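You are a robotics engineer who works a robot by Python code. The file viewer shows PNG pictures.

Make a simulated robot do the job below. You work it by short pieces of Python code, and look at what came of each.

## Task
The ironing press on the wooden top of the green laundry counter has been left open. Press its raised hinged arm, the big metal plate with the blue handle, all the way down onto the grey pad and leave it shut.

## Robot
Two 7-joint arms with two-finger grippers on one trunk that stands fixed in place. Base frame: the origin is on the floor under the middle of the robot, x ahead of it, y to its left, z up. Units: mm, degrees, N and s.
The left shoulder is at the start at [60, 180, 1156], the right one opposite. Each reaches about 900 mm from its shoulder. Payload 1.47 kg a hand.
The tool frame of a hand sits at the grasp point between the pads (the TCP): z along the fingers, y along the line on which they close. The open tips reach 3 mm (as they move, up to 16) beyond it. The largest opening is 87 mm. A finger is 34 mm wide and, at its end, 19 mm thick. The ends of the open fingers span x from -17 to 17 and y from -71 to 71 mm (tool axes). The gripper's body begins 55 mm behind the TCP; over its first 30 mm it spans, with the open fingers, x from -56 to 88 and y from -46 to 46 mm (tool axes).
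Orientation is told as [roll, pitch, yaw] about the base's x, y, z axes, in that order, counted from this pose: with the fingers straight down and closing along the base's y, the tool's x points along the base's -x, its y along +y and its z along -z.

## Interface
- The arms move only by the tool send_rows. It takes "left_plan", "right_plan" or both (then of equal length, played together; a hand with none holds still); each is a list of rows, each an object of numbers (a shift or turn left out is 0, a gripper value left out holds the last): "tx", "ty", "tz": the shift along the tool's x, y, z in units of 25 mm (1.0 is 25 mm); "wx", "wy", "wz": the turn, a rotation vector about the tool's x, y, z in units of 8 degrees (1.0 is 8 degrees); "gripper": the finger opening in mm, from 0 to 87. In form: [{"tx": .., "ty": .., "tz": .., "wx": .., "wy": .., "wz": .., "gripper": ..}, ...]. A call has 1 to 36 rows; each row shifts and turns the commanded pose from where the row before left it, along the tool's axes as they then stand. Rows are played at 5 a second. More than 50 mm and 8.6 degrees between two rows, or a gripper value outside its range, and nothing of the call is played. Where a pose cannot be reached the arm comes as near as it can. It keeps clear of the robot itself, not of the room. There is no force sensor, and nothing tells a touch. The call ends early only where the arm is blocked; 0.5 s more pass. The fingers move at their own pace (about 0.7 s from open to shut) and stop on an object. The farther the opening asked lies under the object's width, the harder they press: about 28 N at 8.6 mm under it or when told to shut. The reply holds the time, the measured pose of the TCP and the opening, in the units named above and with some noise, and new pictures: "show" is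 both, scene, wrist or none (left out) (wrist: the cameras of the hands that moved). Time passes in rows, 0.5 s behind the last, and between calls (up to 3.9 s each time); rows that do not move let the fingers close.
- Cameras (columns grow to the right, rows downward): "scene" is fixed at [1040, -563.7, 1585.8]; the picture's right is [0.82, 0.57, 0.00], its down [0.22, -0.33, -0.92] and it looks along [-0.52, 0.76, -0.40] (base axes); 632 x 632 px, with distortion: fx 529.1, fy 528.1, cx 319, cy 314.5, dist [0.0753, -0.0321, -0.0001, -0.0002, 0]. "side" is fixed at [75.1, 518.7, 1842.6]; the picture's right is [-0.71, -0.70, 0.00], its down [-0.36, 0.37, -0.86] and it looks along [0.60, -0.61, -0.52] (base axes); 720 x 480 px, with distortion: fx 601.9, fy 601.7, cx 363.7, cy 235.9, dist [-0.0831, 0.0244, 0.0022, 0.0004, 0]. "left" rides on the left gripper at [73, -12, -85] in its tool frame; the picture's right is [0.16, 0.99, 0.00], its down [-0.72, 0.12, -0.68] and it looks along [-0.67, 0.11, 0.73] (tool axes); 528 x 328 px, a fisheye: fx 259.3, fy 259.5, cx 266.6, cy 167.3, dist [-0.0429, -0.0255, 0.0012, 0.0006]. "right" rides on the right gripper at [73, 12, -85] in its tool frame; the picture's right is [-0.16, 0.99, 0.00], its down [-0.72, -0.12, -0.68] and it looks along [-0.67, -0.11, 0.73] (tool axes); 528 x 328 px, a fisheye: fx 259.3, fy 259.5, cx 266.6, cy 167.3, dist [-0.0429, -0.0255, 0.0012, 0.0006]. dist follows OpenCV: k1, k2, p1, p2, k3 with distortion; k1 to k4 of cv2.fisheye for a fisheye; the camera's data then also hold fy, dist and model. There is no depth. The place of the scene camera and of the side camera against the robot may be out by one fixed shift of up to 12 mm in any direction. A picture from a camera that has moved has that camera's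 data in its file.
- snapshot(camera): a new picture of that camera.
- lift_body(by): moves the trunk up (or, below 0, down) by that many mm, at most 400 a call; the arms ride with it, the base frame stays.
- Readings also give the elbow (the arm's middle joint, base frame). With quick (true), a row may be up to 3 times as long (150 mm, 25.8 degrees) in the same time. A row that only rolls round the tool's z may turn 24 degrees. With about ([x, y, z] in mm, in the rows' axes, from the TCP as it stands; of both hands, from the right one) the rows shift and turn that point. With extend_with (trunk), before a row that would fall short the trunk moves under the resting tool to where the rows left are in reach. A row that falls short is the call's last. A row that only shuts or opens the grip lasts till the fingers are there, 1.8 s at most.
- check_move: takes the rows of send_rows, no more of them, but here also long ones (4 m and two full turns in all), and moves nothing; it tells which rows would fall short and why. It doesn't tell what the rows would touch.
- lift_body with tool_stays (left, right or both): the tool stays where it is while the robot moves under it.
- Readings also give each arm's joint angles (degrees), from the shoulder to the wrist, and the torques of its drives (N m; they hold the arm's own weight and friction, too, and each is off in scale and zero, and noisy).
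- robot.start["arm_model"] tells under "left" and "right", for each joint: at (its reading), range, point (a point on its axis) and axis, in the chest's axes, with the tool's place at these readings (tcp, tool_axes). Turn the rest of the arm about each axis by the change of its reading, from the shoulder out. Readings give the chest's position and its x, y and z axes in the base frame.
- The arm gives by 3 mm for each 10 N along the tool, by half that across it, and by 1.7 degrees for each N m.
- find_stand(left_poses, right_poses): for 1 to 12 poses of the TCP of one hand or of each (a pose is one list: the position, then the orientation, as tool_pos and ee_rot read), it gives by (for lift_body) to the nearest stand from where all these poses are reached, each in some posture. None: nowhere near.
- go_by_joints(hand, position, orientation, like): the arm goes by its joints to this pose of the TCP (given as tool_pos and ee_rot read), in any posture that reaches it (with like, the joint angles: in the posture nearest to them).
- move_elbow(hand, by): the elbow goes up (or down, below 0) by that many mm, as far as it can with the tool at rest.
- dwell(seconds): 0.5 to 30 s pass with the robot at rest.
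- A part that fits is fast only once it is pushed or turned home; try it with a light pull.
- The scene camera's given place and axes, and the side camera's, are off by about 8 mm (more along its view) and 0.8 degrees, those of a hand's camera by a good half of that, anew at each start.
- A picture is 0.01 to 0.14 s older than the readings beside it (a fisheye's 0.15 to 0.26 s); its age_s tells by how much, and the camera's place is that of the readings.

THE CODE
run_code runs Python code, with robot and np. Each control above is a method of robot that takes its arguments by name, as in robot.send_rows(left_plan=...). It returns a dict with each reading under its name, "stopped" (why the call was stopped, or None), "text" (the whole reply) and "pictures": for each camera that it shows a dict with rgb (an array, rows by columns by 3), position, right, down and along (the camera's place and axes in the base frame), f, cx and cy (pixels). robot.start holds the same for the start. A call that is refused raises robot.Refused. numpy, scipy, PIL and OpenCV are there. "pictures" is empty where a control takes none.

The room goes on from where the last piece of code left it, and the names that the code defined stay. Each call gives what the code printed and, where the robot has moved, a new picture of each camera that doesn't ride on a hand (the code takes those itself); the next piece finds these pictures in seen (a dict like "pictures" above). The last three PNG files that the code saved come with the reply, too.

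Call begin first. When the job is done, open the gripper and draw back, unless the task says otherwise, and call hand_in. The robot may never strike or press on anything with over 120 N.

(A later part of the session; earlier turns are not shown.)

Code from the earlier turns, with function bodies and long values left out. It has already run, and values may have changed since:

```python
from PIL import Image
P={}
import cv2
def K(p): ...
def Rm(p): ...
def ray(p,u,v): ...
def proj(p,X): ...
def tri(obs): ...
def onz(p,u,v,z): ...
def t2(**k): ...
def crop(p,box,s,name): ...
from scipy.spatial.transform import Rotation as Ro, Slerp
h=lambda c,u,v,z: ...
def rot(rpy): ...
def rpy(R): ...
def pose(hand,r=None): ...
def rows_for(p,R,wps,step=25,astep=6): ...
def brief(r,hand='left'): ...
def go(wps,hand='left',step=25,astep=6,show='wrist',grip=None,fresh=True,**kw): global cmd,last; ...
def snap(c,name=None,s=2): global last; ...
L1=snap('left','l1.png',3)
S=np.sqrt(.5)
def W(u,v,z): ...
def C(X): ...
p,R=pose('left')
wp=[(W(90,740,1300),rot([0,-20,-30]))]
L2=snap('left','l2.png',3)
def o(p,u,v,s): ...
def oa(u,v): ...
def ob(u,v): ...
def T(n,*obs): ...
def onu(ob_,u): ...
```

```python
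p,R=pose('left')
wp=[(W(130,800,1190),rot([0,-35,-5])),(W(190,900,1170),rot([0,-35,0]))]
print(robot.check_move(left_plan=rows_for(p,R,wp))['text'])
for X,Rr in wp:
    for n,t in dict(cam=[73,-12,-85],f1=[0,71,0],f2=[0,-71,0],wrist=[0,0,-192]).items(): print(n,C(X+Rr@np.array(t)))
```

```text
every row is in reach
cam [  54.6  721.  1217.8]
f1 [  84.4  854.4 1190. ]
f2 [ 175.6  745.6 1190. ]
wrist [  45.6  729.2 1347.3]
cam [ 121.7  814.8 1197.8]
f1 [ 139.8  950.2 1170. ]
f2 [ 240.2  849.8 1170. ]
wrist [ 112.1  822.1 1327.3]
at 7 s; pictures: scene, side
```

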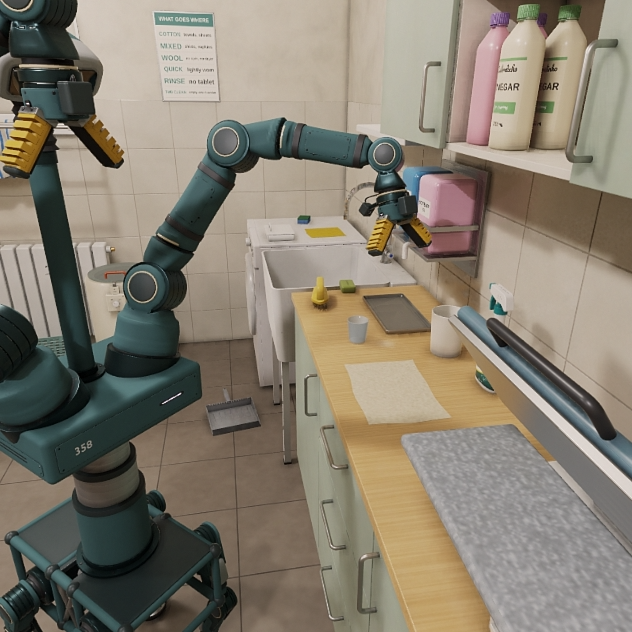

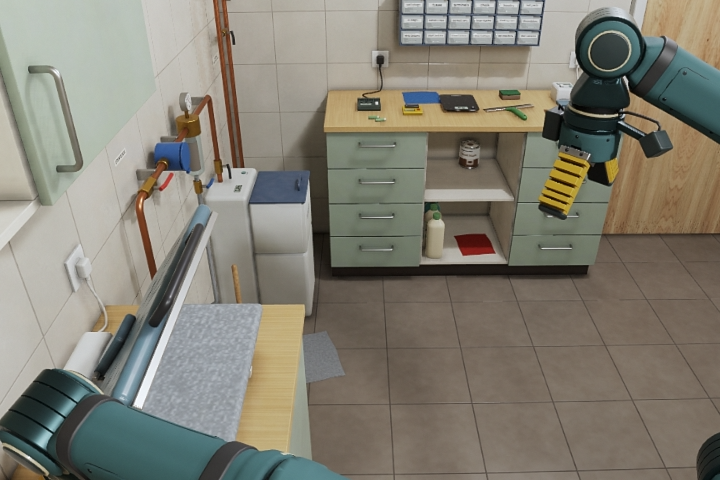

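```python
go([(W(130,800,1190),rot([0,-35,-10])),(W(175,915,1190),rot([0,-38,-10]))],show=None)
last=robot.dwell(seconds=0.5)
L3=snap('left','l3.png',3)
```

```text
None 10.0 [752.6, 513.8, 1185.8] [-0.1, -37.2, -10.2] 86.8 q [25.9, 57.3, 5.4, 16.5, 0.8, 68.5, -41.6] tq [-8.66, -25.02, 2.06, -8.34, 0.35, -0.68, -0.07] elb [354.8, 369.2, 1266.3] [30.7, -0.0, 1155.8]
at 10 s; pictures: scene, side, l3.png
```

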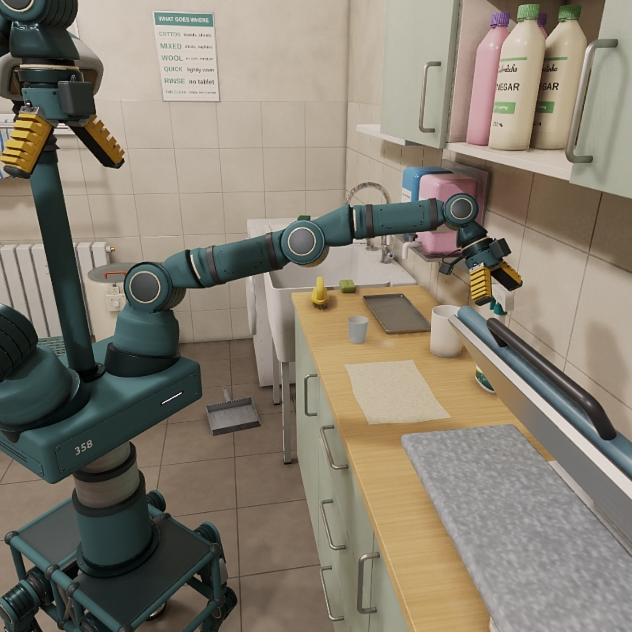

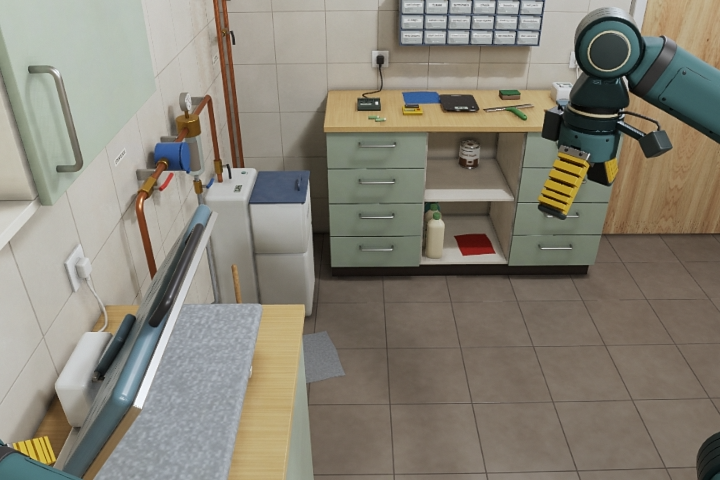

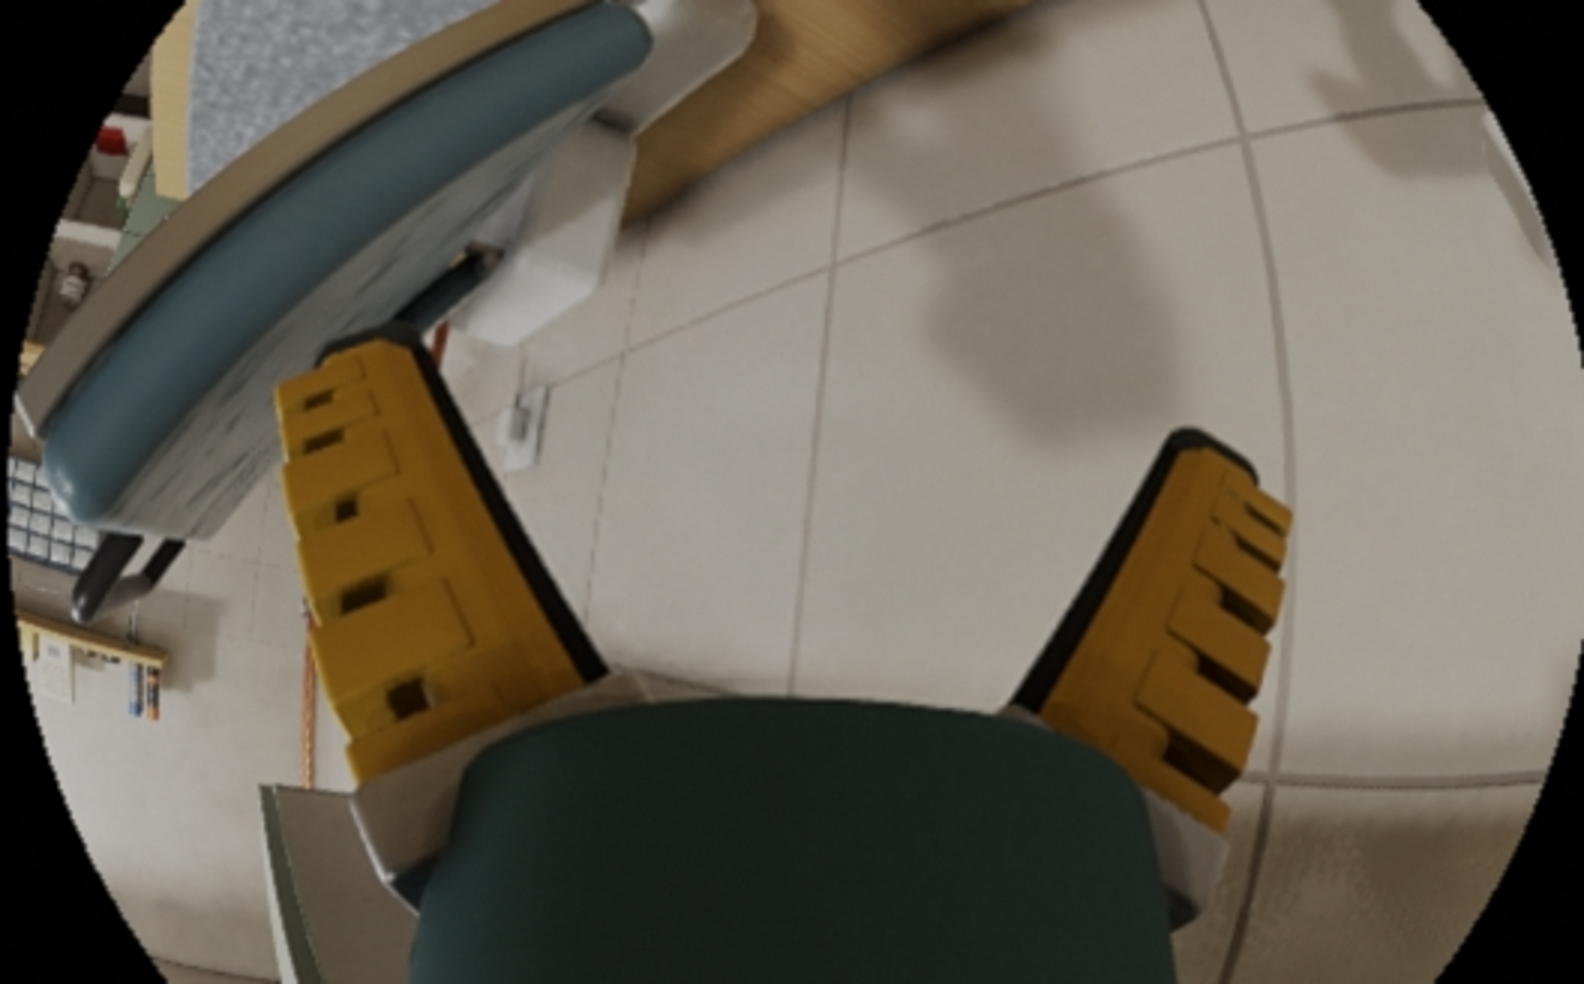

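```python
T('pin',ob(303,786),o(L3,478,256,3))
T('housing',ob(145,822),o(L3,600,280,3),o(L2,893,490,3))
T('bend L',o(L1,682,306,3),o(L3,85,608,3))
T('bend R',o(L3,148,585,3),oa(785,525))
T('foot L',o(L1,719,265,3),o(L3,120,537,3))
T('foot R',o(L1,428,305,3),o(L3,172,542,3))
T('plate top L',o(L1,993,188,3),o(L2,664,500,3),o(L3,17,398,3))
crop(L3,(100,20,240,140),8,'a.png')
go([(W(130,780,1200),rot([0,-35,-10])),(W(150,640,1290),rot([0,-35,0])),(W(380,590,1330),rot([0,-35,0]))],show=None)
last=robot.dwell(seconds=0.5)
L4=snap('left','l4.png',3)
```

```text
pin [ 536.9  934.2 1003.6] [8.7, 8.7]
housing [ 528.  1019.1  987.5] [5.5, 5.0, 6.1]
bend L [ 446.5  733.3 1247.2] [2.5, 2.5]
bend R [ 665.7  740.  1245. ] [1.6, 1.6]
foot L [ 438.1  752.3 1211.7] [2.9, 2.9]
foot R [ 678.8  753.3 1207.7] [2.6, 2.6]
plate top L [ 281.3  735.5 1183.9] [3.6, 0.8, 4.4]
None 15.6 [683.9, 149.9, 1332.4] [0.0, -35.1, 0.1] 86.8 q [-13.1, 26.2, 3.7, 71.4, -33.4, 55.4, 22.3] tq [-6.32, -16.15, 4.03, -8.67, -0.36, -0.93, -0.13] elb [249.1, 243.8, 1463.9] [28.9, 0.7, 1156.5]
at 16 s; pictures: scene, side, a.png, l4.png
```

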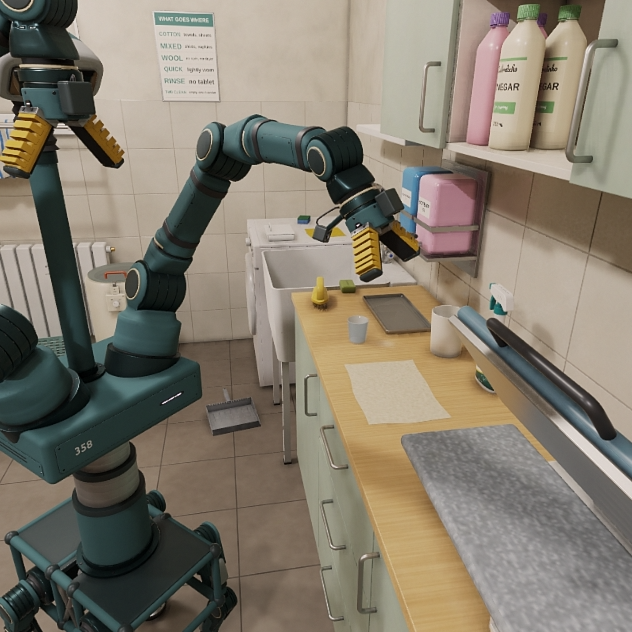

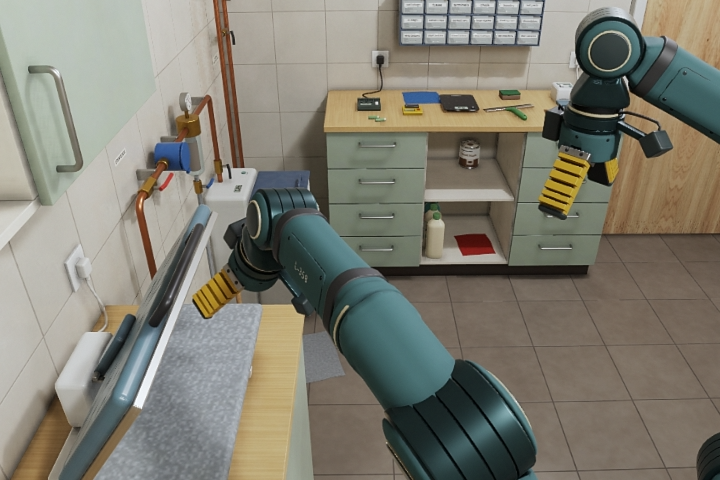

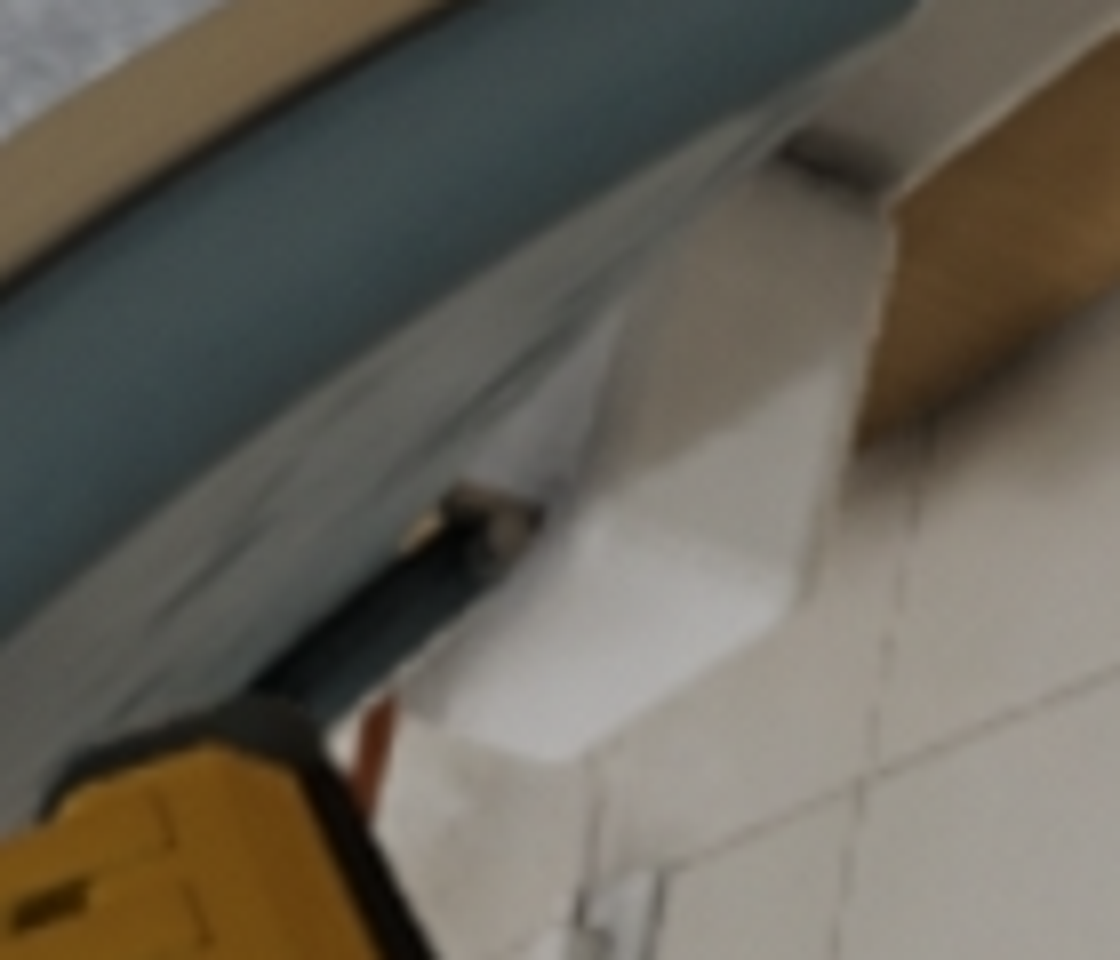

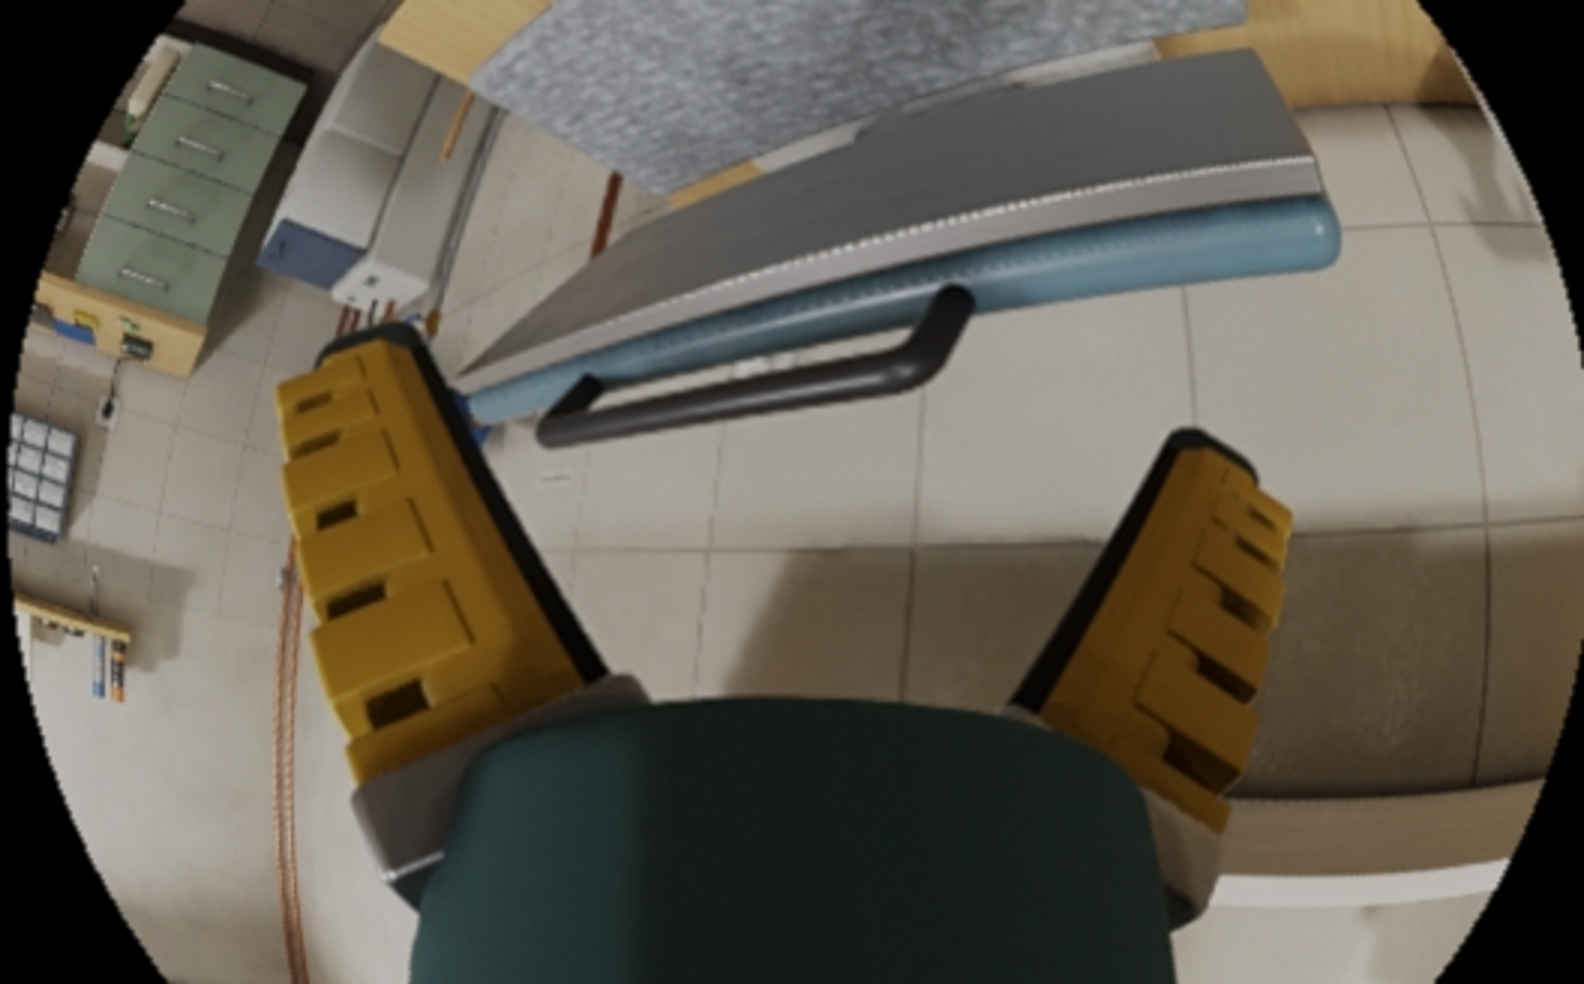

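```python
from scipy.optimize import least_squares
L0=P['left'];Rg=P['right']
obs=[('ptL','left',o(L1,993,188,3),1),('ptL','left',o(L2,664,500,3),1),('ptL','left',o(L0,569,375,2),1),('ptL','left',o(L3,17,398,3),2),('ptL','left',o(L4,1314,157,3),1),('ptL','scene',oa(224,198),1),('ptL','side',ob(490,912),1),
('ptR','left',o(L1,309,293,3),1),('ptR','side',ob(793,132),1),('ptR','left',o(L4,452,378,3),1.5),
('pbL','left',o(L1,1001,99,3),1),('pbL','left',o(L2,920,277,3),1),('pbL','left',o(L0,609,328,2),1),('pbL','left',o(L4,1253,49,3),1),
('pbR','left',o(L1,458,184,3),2),('pbR','left',o(L4,632,232,3),2),
('dBL','left',o(L1,1011,72,3),1.5),('dBL','left',o(L2,962,215,3),2),('dBL','scene',oa(490,618),1.5),('dBL','left',o(L4,1249,20,3),2),
('dFL','left',o(L2,633,72,3),2),('dFL','left',o(L0,533,197,2),1.5),('dFL','scene',oa(42,665),1.5),('dFL','right',o(Rg,843,196,2),1.5),
('dFR','left',o(L1,360,42,3),1.5),('dFR','side',ob(968,498),1.5),('dFR','left',o(L4,470,82,3),1.5),('dFR','right',o(Rg,612,400,2),1.5),
('dBR','left',o(L1,482,156,3),1.5),('dBR','left',o(L4,665,195,3),1.5),
('fL','left',o(L1,719,265,3),1.5),('fL','scene',oa(447,295),2),('fL','side',ob(535,575),2),('fL','left',o(L4,957,300,3),1.5),
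('fR','left',o(L1,428,305,3),1.5),('fR','scene',oa(865,660),2),('fR','left',o(L4,592,384,3),1.5),
('bL','left',o(L1,682,306,3),1.5),('bL','scene',oa(400,213),1.5),('bL','side',ob(598,468),2),('bL','left',o(L3,85,608,3),1.5),('bL','left',o(L4,905,370,3),1.5),
('bR','scene',oa(785,525),2),('bR','side',ob(715,190),1.5),('bR','left',o(L3,148,585,3),1.5),('bR','left',o(L4,551,433,3),1.5),
('pin','side',ob(303,786),1),('pin','left',(L3,100+505/8-.5,20+535/8-.5),1)]
cams=['left','right','scene','side']
def corr(p,e):
    q=dict(p);R=Rm(p);q['position']=np.array(p['position'])+R.T@e[:3]
    R2=Ro.from_rotvec(np.radians(e[3:])).as_matrix()@R
    q['right'],q['down'],q['along']=R2;return q
def pts(x):
    yaw,uc,wp,b1,z1,b2,z2,wd,b3,b4,z3,wf,b5,z5,wb,b6,z6,wn,b7,z7=x[:20]
    D=dict(ptL=(-wp,b1,z1),ptR=(wp,b1,z1),pbL=(-wp,b2,z2),pbR=(wp,b2,z2),dFL=(-wd,b3,z3),dFR=(wd,b3,z3),dBL=(-wd,b4,z3),dBR=(wd,b4,z3),fL=(-wf,b5,z5),fR=(wf,b5,z5),bL=(-wb,b6,z6),bR=(wb,b6,z6),pin=(-wn,b7,z7))
    return {k:PW(x,*v) for k,v in D.items()}
def PW(x,a,b,z):
    c,s=np.cos(np.radians(x[0])),np.sin(np.radians(x[0]));b=b-730
    return W(x[1]+c*a-s*b,730+s*a+c*b,z)
def res(x):
    D=pts(x);E={c:x[20+6*i:26+6*i] for i,c in enumerate(cams)};r=[]
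    for n,c,(p,u,v),s in obs: r+=list((proj(corr(p,E[c]),D[n])[0]-[u,v])/s)
    for c in cams: r+=list(E[c]/(np.array([3,3,3,.35,.35,.35]) if c in('left','right') else np.array([8,8,10,.6,.6,.6])))
    return np.array(r)
x0=np.r_[[0,565,285,735,1183,872,982,295,664,910,915,122,755,1210,110,735,1247,30,940,1000],np.zeros(24)]
sol=least_squares(res,x0,loss='soft_l1');x=sol.x
sd=np.sqrt(np.diag(np.linalg.inv(sol.jac.T@sol.jac)))
for n,a,b in zip('yaw,uc,wp,b1,z1,b2,z2,wd,b3,b4,z3,wf,b5,z5,wb,b6,z6,wn,b7,z7'.split(','),x,sd):print(n,round(a,1),round(b,1))
print(x[20:].reshape(4,6))
print([(ob_[0],ob_[1],np.round(r,1).tolist()) for ob_,r in zip(obs,res(x)[:2*len(obs)].reshape(-1,2)) if np.abs(r).max()>1.2])
```

```text
yaw 0.1 0.2
uc 559.5 2.3
wp 278.1 1.5
b1 736.1 2.6
z1 1188.8 2.9
b2 873.5 3.0
z2 996.2 4.2
wd 287.1 2.0
b3 666.2 3.2
b4 910.5 4.2
z3 927.5 4.3
wf 120.4 1.6
b5 758.7 3.0
z5 1213.2 3.2
wb 112.5 1.6
b6 731.5 2.7
z6 1253.9 2.9
wn 47.7 7.4
b7 931.1 3.6
z7 1018.9 5.0
[[ 0.1 -0.5 -2.   1.1  0.   0.1]
 [-1.1  0.8  0.6  0.2  0.4 -0.1]
 [ 0.7 -1.9  0.6 -0.2  0.2 -0.1]
 [-3.3 -0.7  6.7  0.7  0.  -0.1]]
[('ptL', 'left', [-1.3, 0.2]), ('pbL', 'left', [1.6, -0.5]), ('bL', 'side', [-0.9, 1.3]), ('bR', 'left', [-1.2, 0.2])]
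at 16 s; pictures: none, as the robot has not moved
```

```python
EL=x[20:26].copy();ES=x[32:38].copy();ED=x[38:44].copy();xfit=x.copy()
HG=np.array([950.,999.]);BAR0=np.array([731.5,1253.9])
RAD=np.linalg.norm(BAR0-HG);TH0=np.degrees(np.arctan2(BAR0[1]-HG[1],HG[0]-BAR0[0]));print(RAD,TH0)
def barvz(th): return HG+RAD*np.array([-np.cos(np.radians(th)),np.sin(np.radians(th))])
def Rg_(beta,al):
    b,a=np.radians([beta,al]);z=W(np.sin(a),np.cos(a)*np.cos(b),-np.cos(a)*np.sin(b));y=W(0,np.sin(b),np.cos(b))
    return np.stack([np.cross(y,z),y,z],1)
def G(th,beta,al=28,u=490,dz=6):
    R=Rg_(beta,al);return W(u,*barvz(th))+R[:,2]*dz,R
def betaf(th): return 10+(th+5)*(28/54.5)
p,R=pose('left')
wp=[G(TH0,38,dz=-90),G(TH0,38)]+[G(t,betaf(t)) for t in np.linspace(TH0,-7,9)[1:]]
rows=rows_for(p,R,wp,step=200,astep=40);print(len(rows))
print(robot.check_move(left_plan=rows)['text'])
sh=np.array([60,180,1156])
for X,Rr in wp: print(C(X),rpy(Rr),np.linalg.norm(X-192*Rr[:,2]-sh).round())
```

```text
335.73242321825285 49.396854297602296
11
every row is in reach
[ 447.7  668.9 1302.8] [ 55.4 -16.8 -67.7] 627.0
[ 492.8  735.7 1250.6] [ 55.4 -16.8 -67.7] 681.0
[ 492.8  706.2 1222.2] [ 58.9 -15.4 -68.7] 649.0
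[ 492.8  680.5 1190.3] [ 62.3 -13.9 -69.6] 621.0
[ 492.8  659.  1155.5] [ 65.7 -12.3 -70.3] 598.0
[ 492.8  641.8 1118.3] [ 69.  -10.8 -71. ] 582.0
[ 492.8  629.4 1079.3] [ 72.3  -9.2 -71.6] 573.0
[ 492.8  621.9 1039. ] [ 75.6  -7.5 -72. ] 571.0
[492.8 619.4 998.1] [ 78.8  -5.9 -72.4] 577.0
[492.8 622.  957.3] [ 82.1  -4.2 -72.7] 590.0
at 16 s; pictures: scene, side
```

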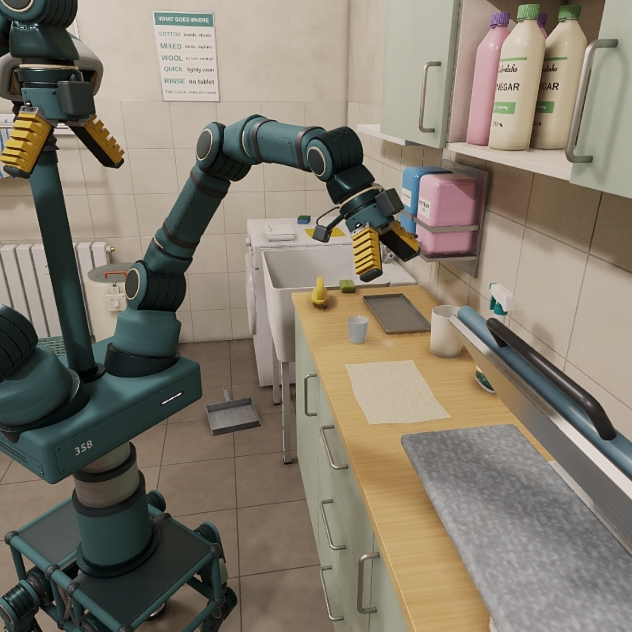

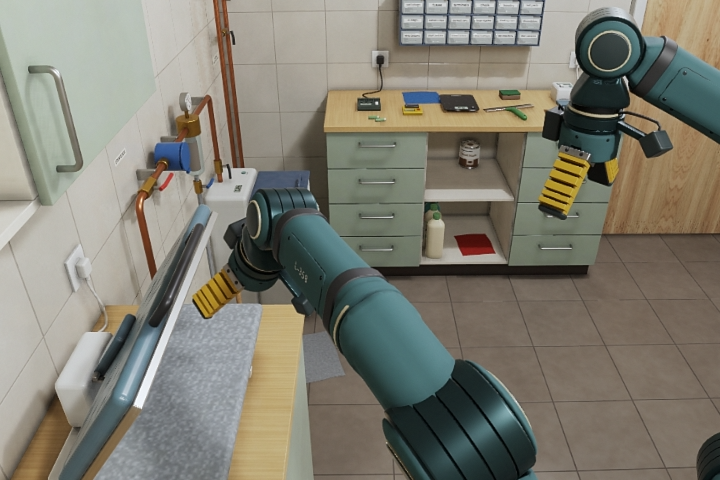

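```python
last=robot.lift_body(by=40);brief(last)
go([G(TH0,38,dz=-170),G(TH0,38,dz=-90)],show=None,grip=60)
last=robot.dwell(seconds=0.5);brief(last)
def overlay(p,e,name,s=3,th=None):
    q=corr(p,e);im=cv2.resize(p['rgb'],None,fx=s,fy=s,interpolation=cv2.INTER_CUBIC).copy()
    D=pts(xfit)
    for n,X in D.items():
        if th is not None and n[0]!='d':
            c=C(X);a=np.radians(TH0-th);d=c[1:]-HG
            X=W(c[0],*(HG+np.array([np.cos(a)*d[0]-np.sin(a)*d[1],np.sin(a)*d[0]+np.cos(a)*d[1]])))
        uv=(proj(q,X)[0]+.5)*s-.5
        if np.all(np.abs(uv)<5000): cv2.circle(im,tuple(int(round(t)) for t in uv),3,(255,0,0),-1)
    Image.fromarray(im).save(name)
L5=snap('left');overlay(L5,EL,'l5.png')
```

```text
None 17.2 [683.8, 150.0, 1370.8] [0.0, -35.1, 0.1] 86.8 q [-12.9, 26.2, 4.2, 71.2, -33.6, 55.8, 22.3] tq [-7.1, -15.54, 4.39, -9.09, -0.34, -0.73, -0.11] elb [250.6, 243.4, 1502.0] [30.9, 1.1, 1192.6]
None 20.8 [787.7, 156.1, 1305.9] [55.3, -17.0, -67.8] 61.2 q [-13.3, 38.1, -1.7, 71.5, -68.5, 31.7, -8.6] tq [-7.42, -18.48, 3.63, -9.38, -0.65, -0.54, -0.14] elb [307.2, 213.2, 1460.3] [30.4, 1.1, 1192.8]
None 21.3 [788.1, 156.2, 1305.5] [55.2, -17.0, -67.8] 61.2 q [-13.3, 38.1, -1.7, 71.5, -68.5, 31.6, -8.5] tq [-8.25, -19.28, 3.64, -9.14, -0.78, -0.65, -0.07] elb [307.2, 213.2, 1460.3] [30.8, 1.1, 1192.7]
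at 21 s; pictures: scene, side, l5.png
```

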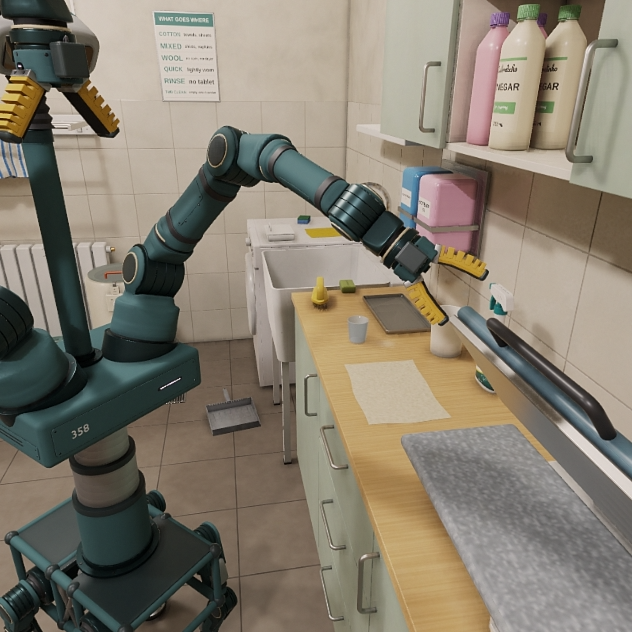

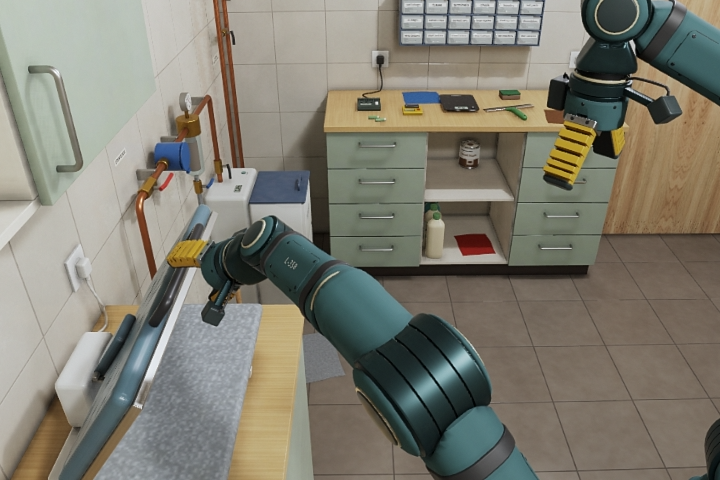

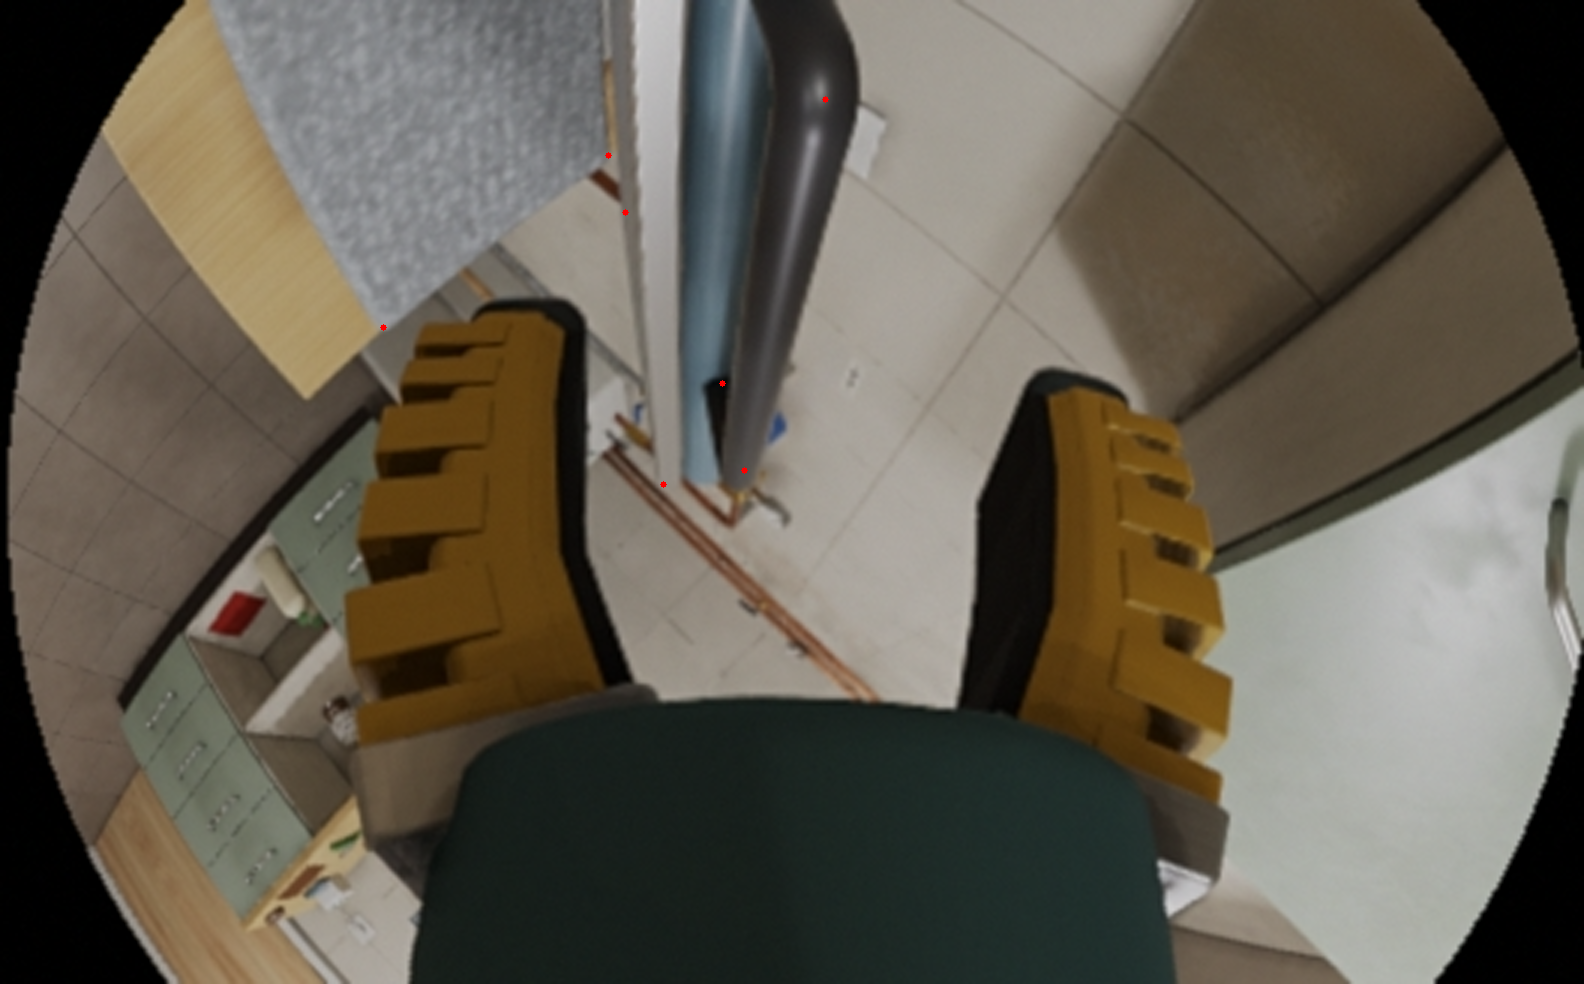

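```python
go([G(TH0,38,dz=6)],show=None,step=12)
last=robot.dwell(seconds=0.5);brief(last)
print(C(pose('left')[0]),C(G(TH0,38)[0]))
L6=snap('left');overlay(L6,EL,'l6.png')
crop(snap('scene'),(420,260,632,470),5,'a.png')
crop(snap('side'),(80,180,300,400),5,'b.png')
```

```text
None 23.6 [868.7, 171.5, 1247.7] [55.6, -16.7, -67.9] 61.2 q [-6.7, 55.3, 3.1, 47.9, -62.4, 32.2, -21.3] tq [-9.97, -22.26, 3.24, -9.3, -0.7, -0.88, -0.15] elb [377.7, 204.1, 1369.7] [30.8, 1.0, 1192.7]
None 24.1 [868.8, 171.0, 1247.8] [55.6, -16.7, -67.9] 61.2 q [-6.7, 55.5, 3.0, 47.7, -62.4, 32.2, -21.3] tq [-9.62, -23.29, 3.26, -9.0, -0.69, -0.88, -0.04] elb [378.7, 202.1, 1372.9] [30.6, 1.0, 1192.7]
[ 493.4  735.2 1247.8] [ 492.8  735.7 1250.6]
at 24 s; pictures: scene, side, l6.png, a.png, b.png
```

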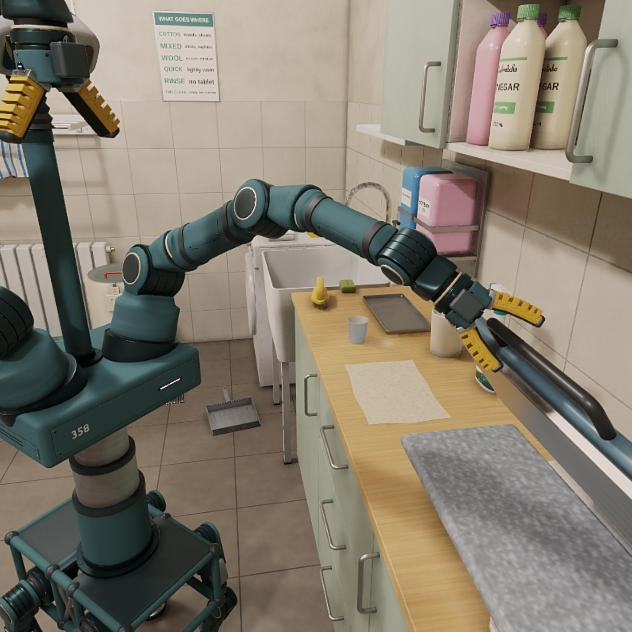

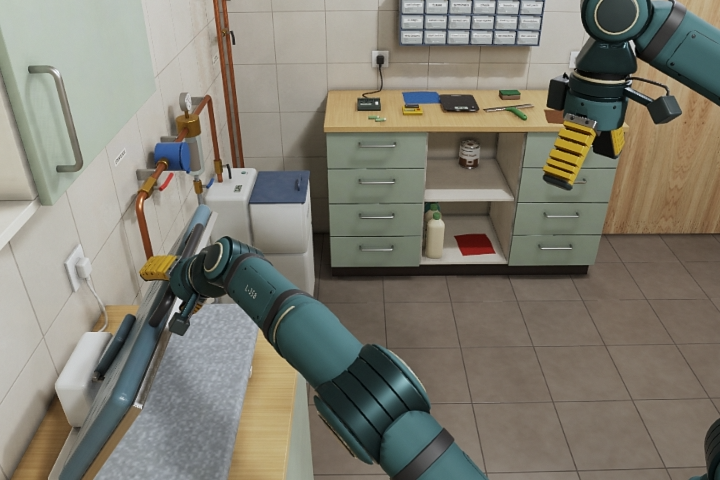

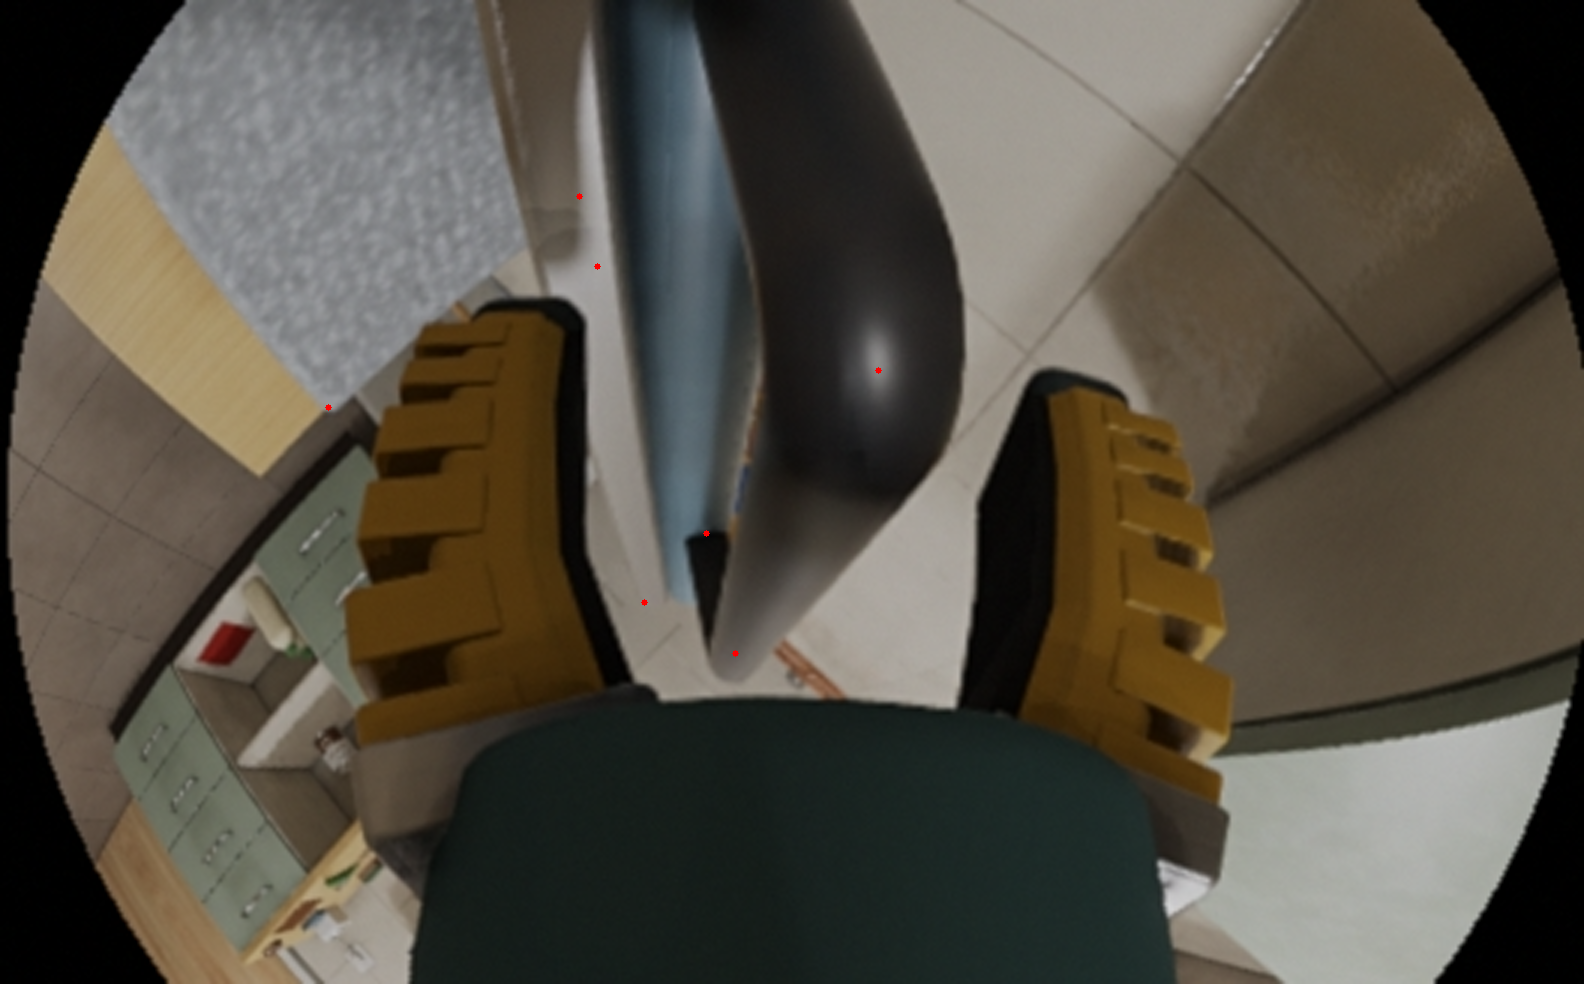

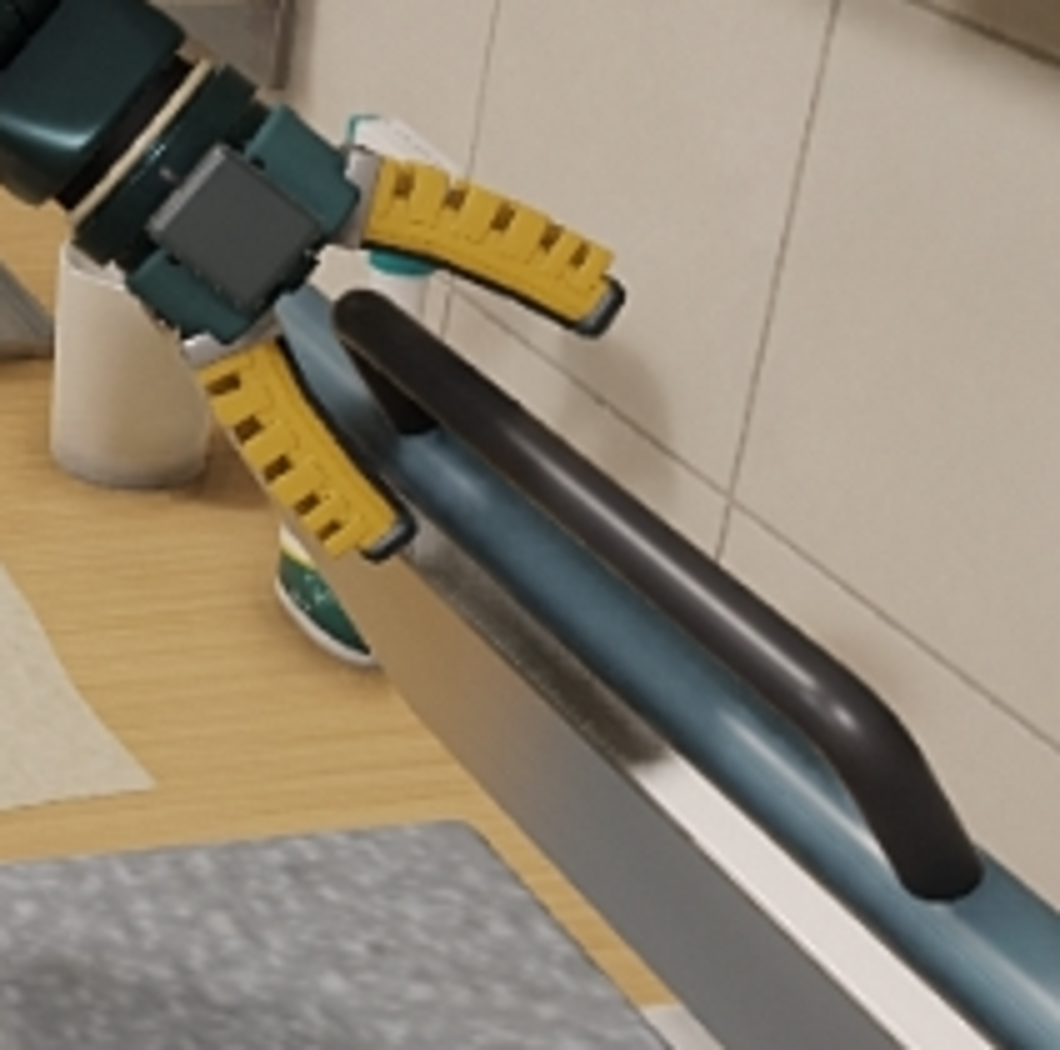

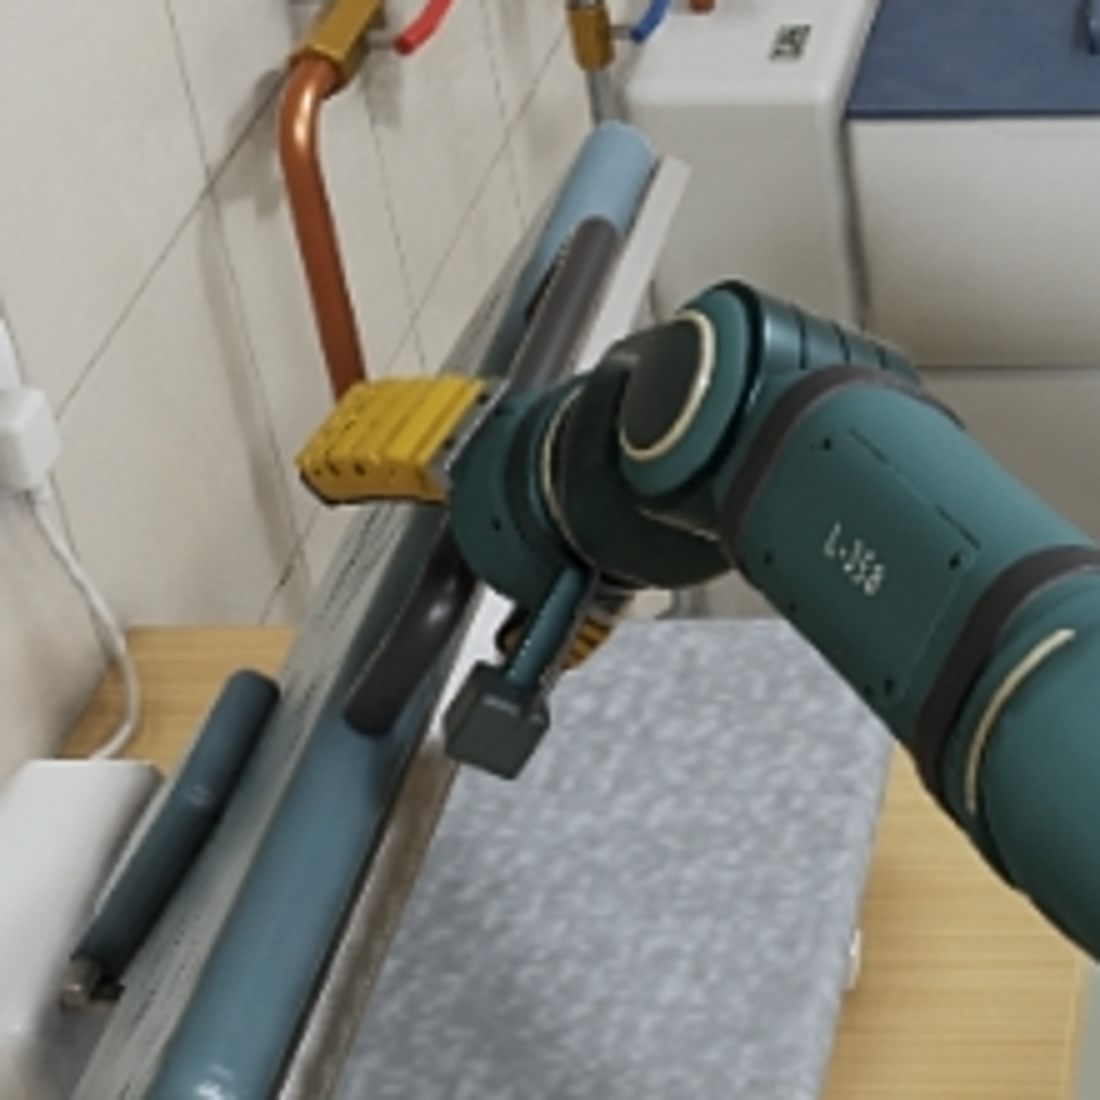

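```python
go([G(TH0,38,dz=6)],show=None)
last=robot.send_rows(left_plan=[dict(gripper=40),dict(gripper=28),dict(gripper=22)]);brief(last)
last=robot.send_rows(left_plan=[dict(gripper=14),{},{}]);brief(last)
L7=snap('left');overlay(L7,EL,'l7.png')
crop(snap('scene'),(420,260,632,470),5,'a.png')
```

```text
None 25.5 [868.6, 173.0, 1251.3] [55.4, -16.9, -67.6] 61.2 q [-6.7, 55.3, 3.3, 47.5, -62.0, 32.8, -21.7] tq [-9.46, -22.67, 3.3, -9.28, -0.67, -0.82, -0.13] elb [378.7, 202.9, 1375.0] [30.6, 1.1, 1192.7]
None 27.1 [868.7, 173.1, 1251.2] [55.3, -17.0, -67.5] 24.1 q [-6.7, 55.3, 3.3, 47.5, -62.0, 32.8, -21.7] tq [-9.3, -22.6, 3.16, -9.09, -0.65, -0.86, -0.1] elb [378.7, 202.9, 1375.0] [30.7, 1.1, 1192.7]
None 28.3 [868.7, 173.0, 1251.2] [55.3, -17.0, -67.6] 15.9 q [-6.7, 55.3, 3.3, 47.5, -62.0, 32.8, -21.7] tq [-9.4, -22.89, 3.24, -9.04, -0.71, -0.93, -0.09] elb [378.7, 202.9, 1375.0] [30.7, 1.1, 1192.7]
at 28 s; pictures: scene, side, l7.png, a.png
```

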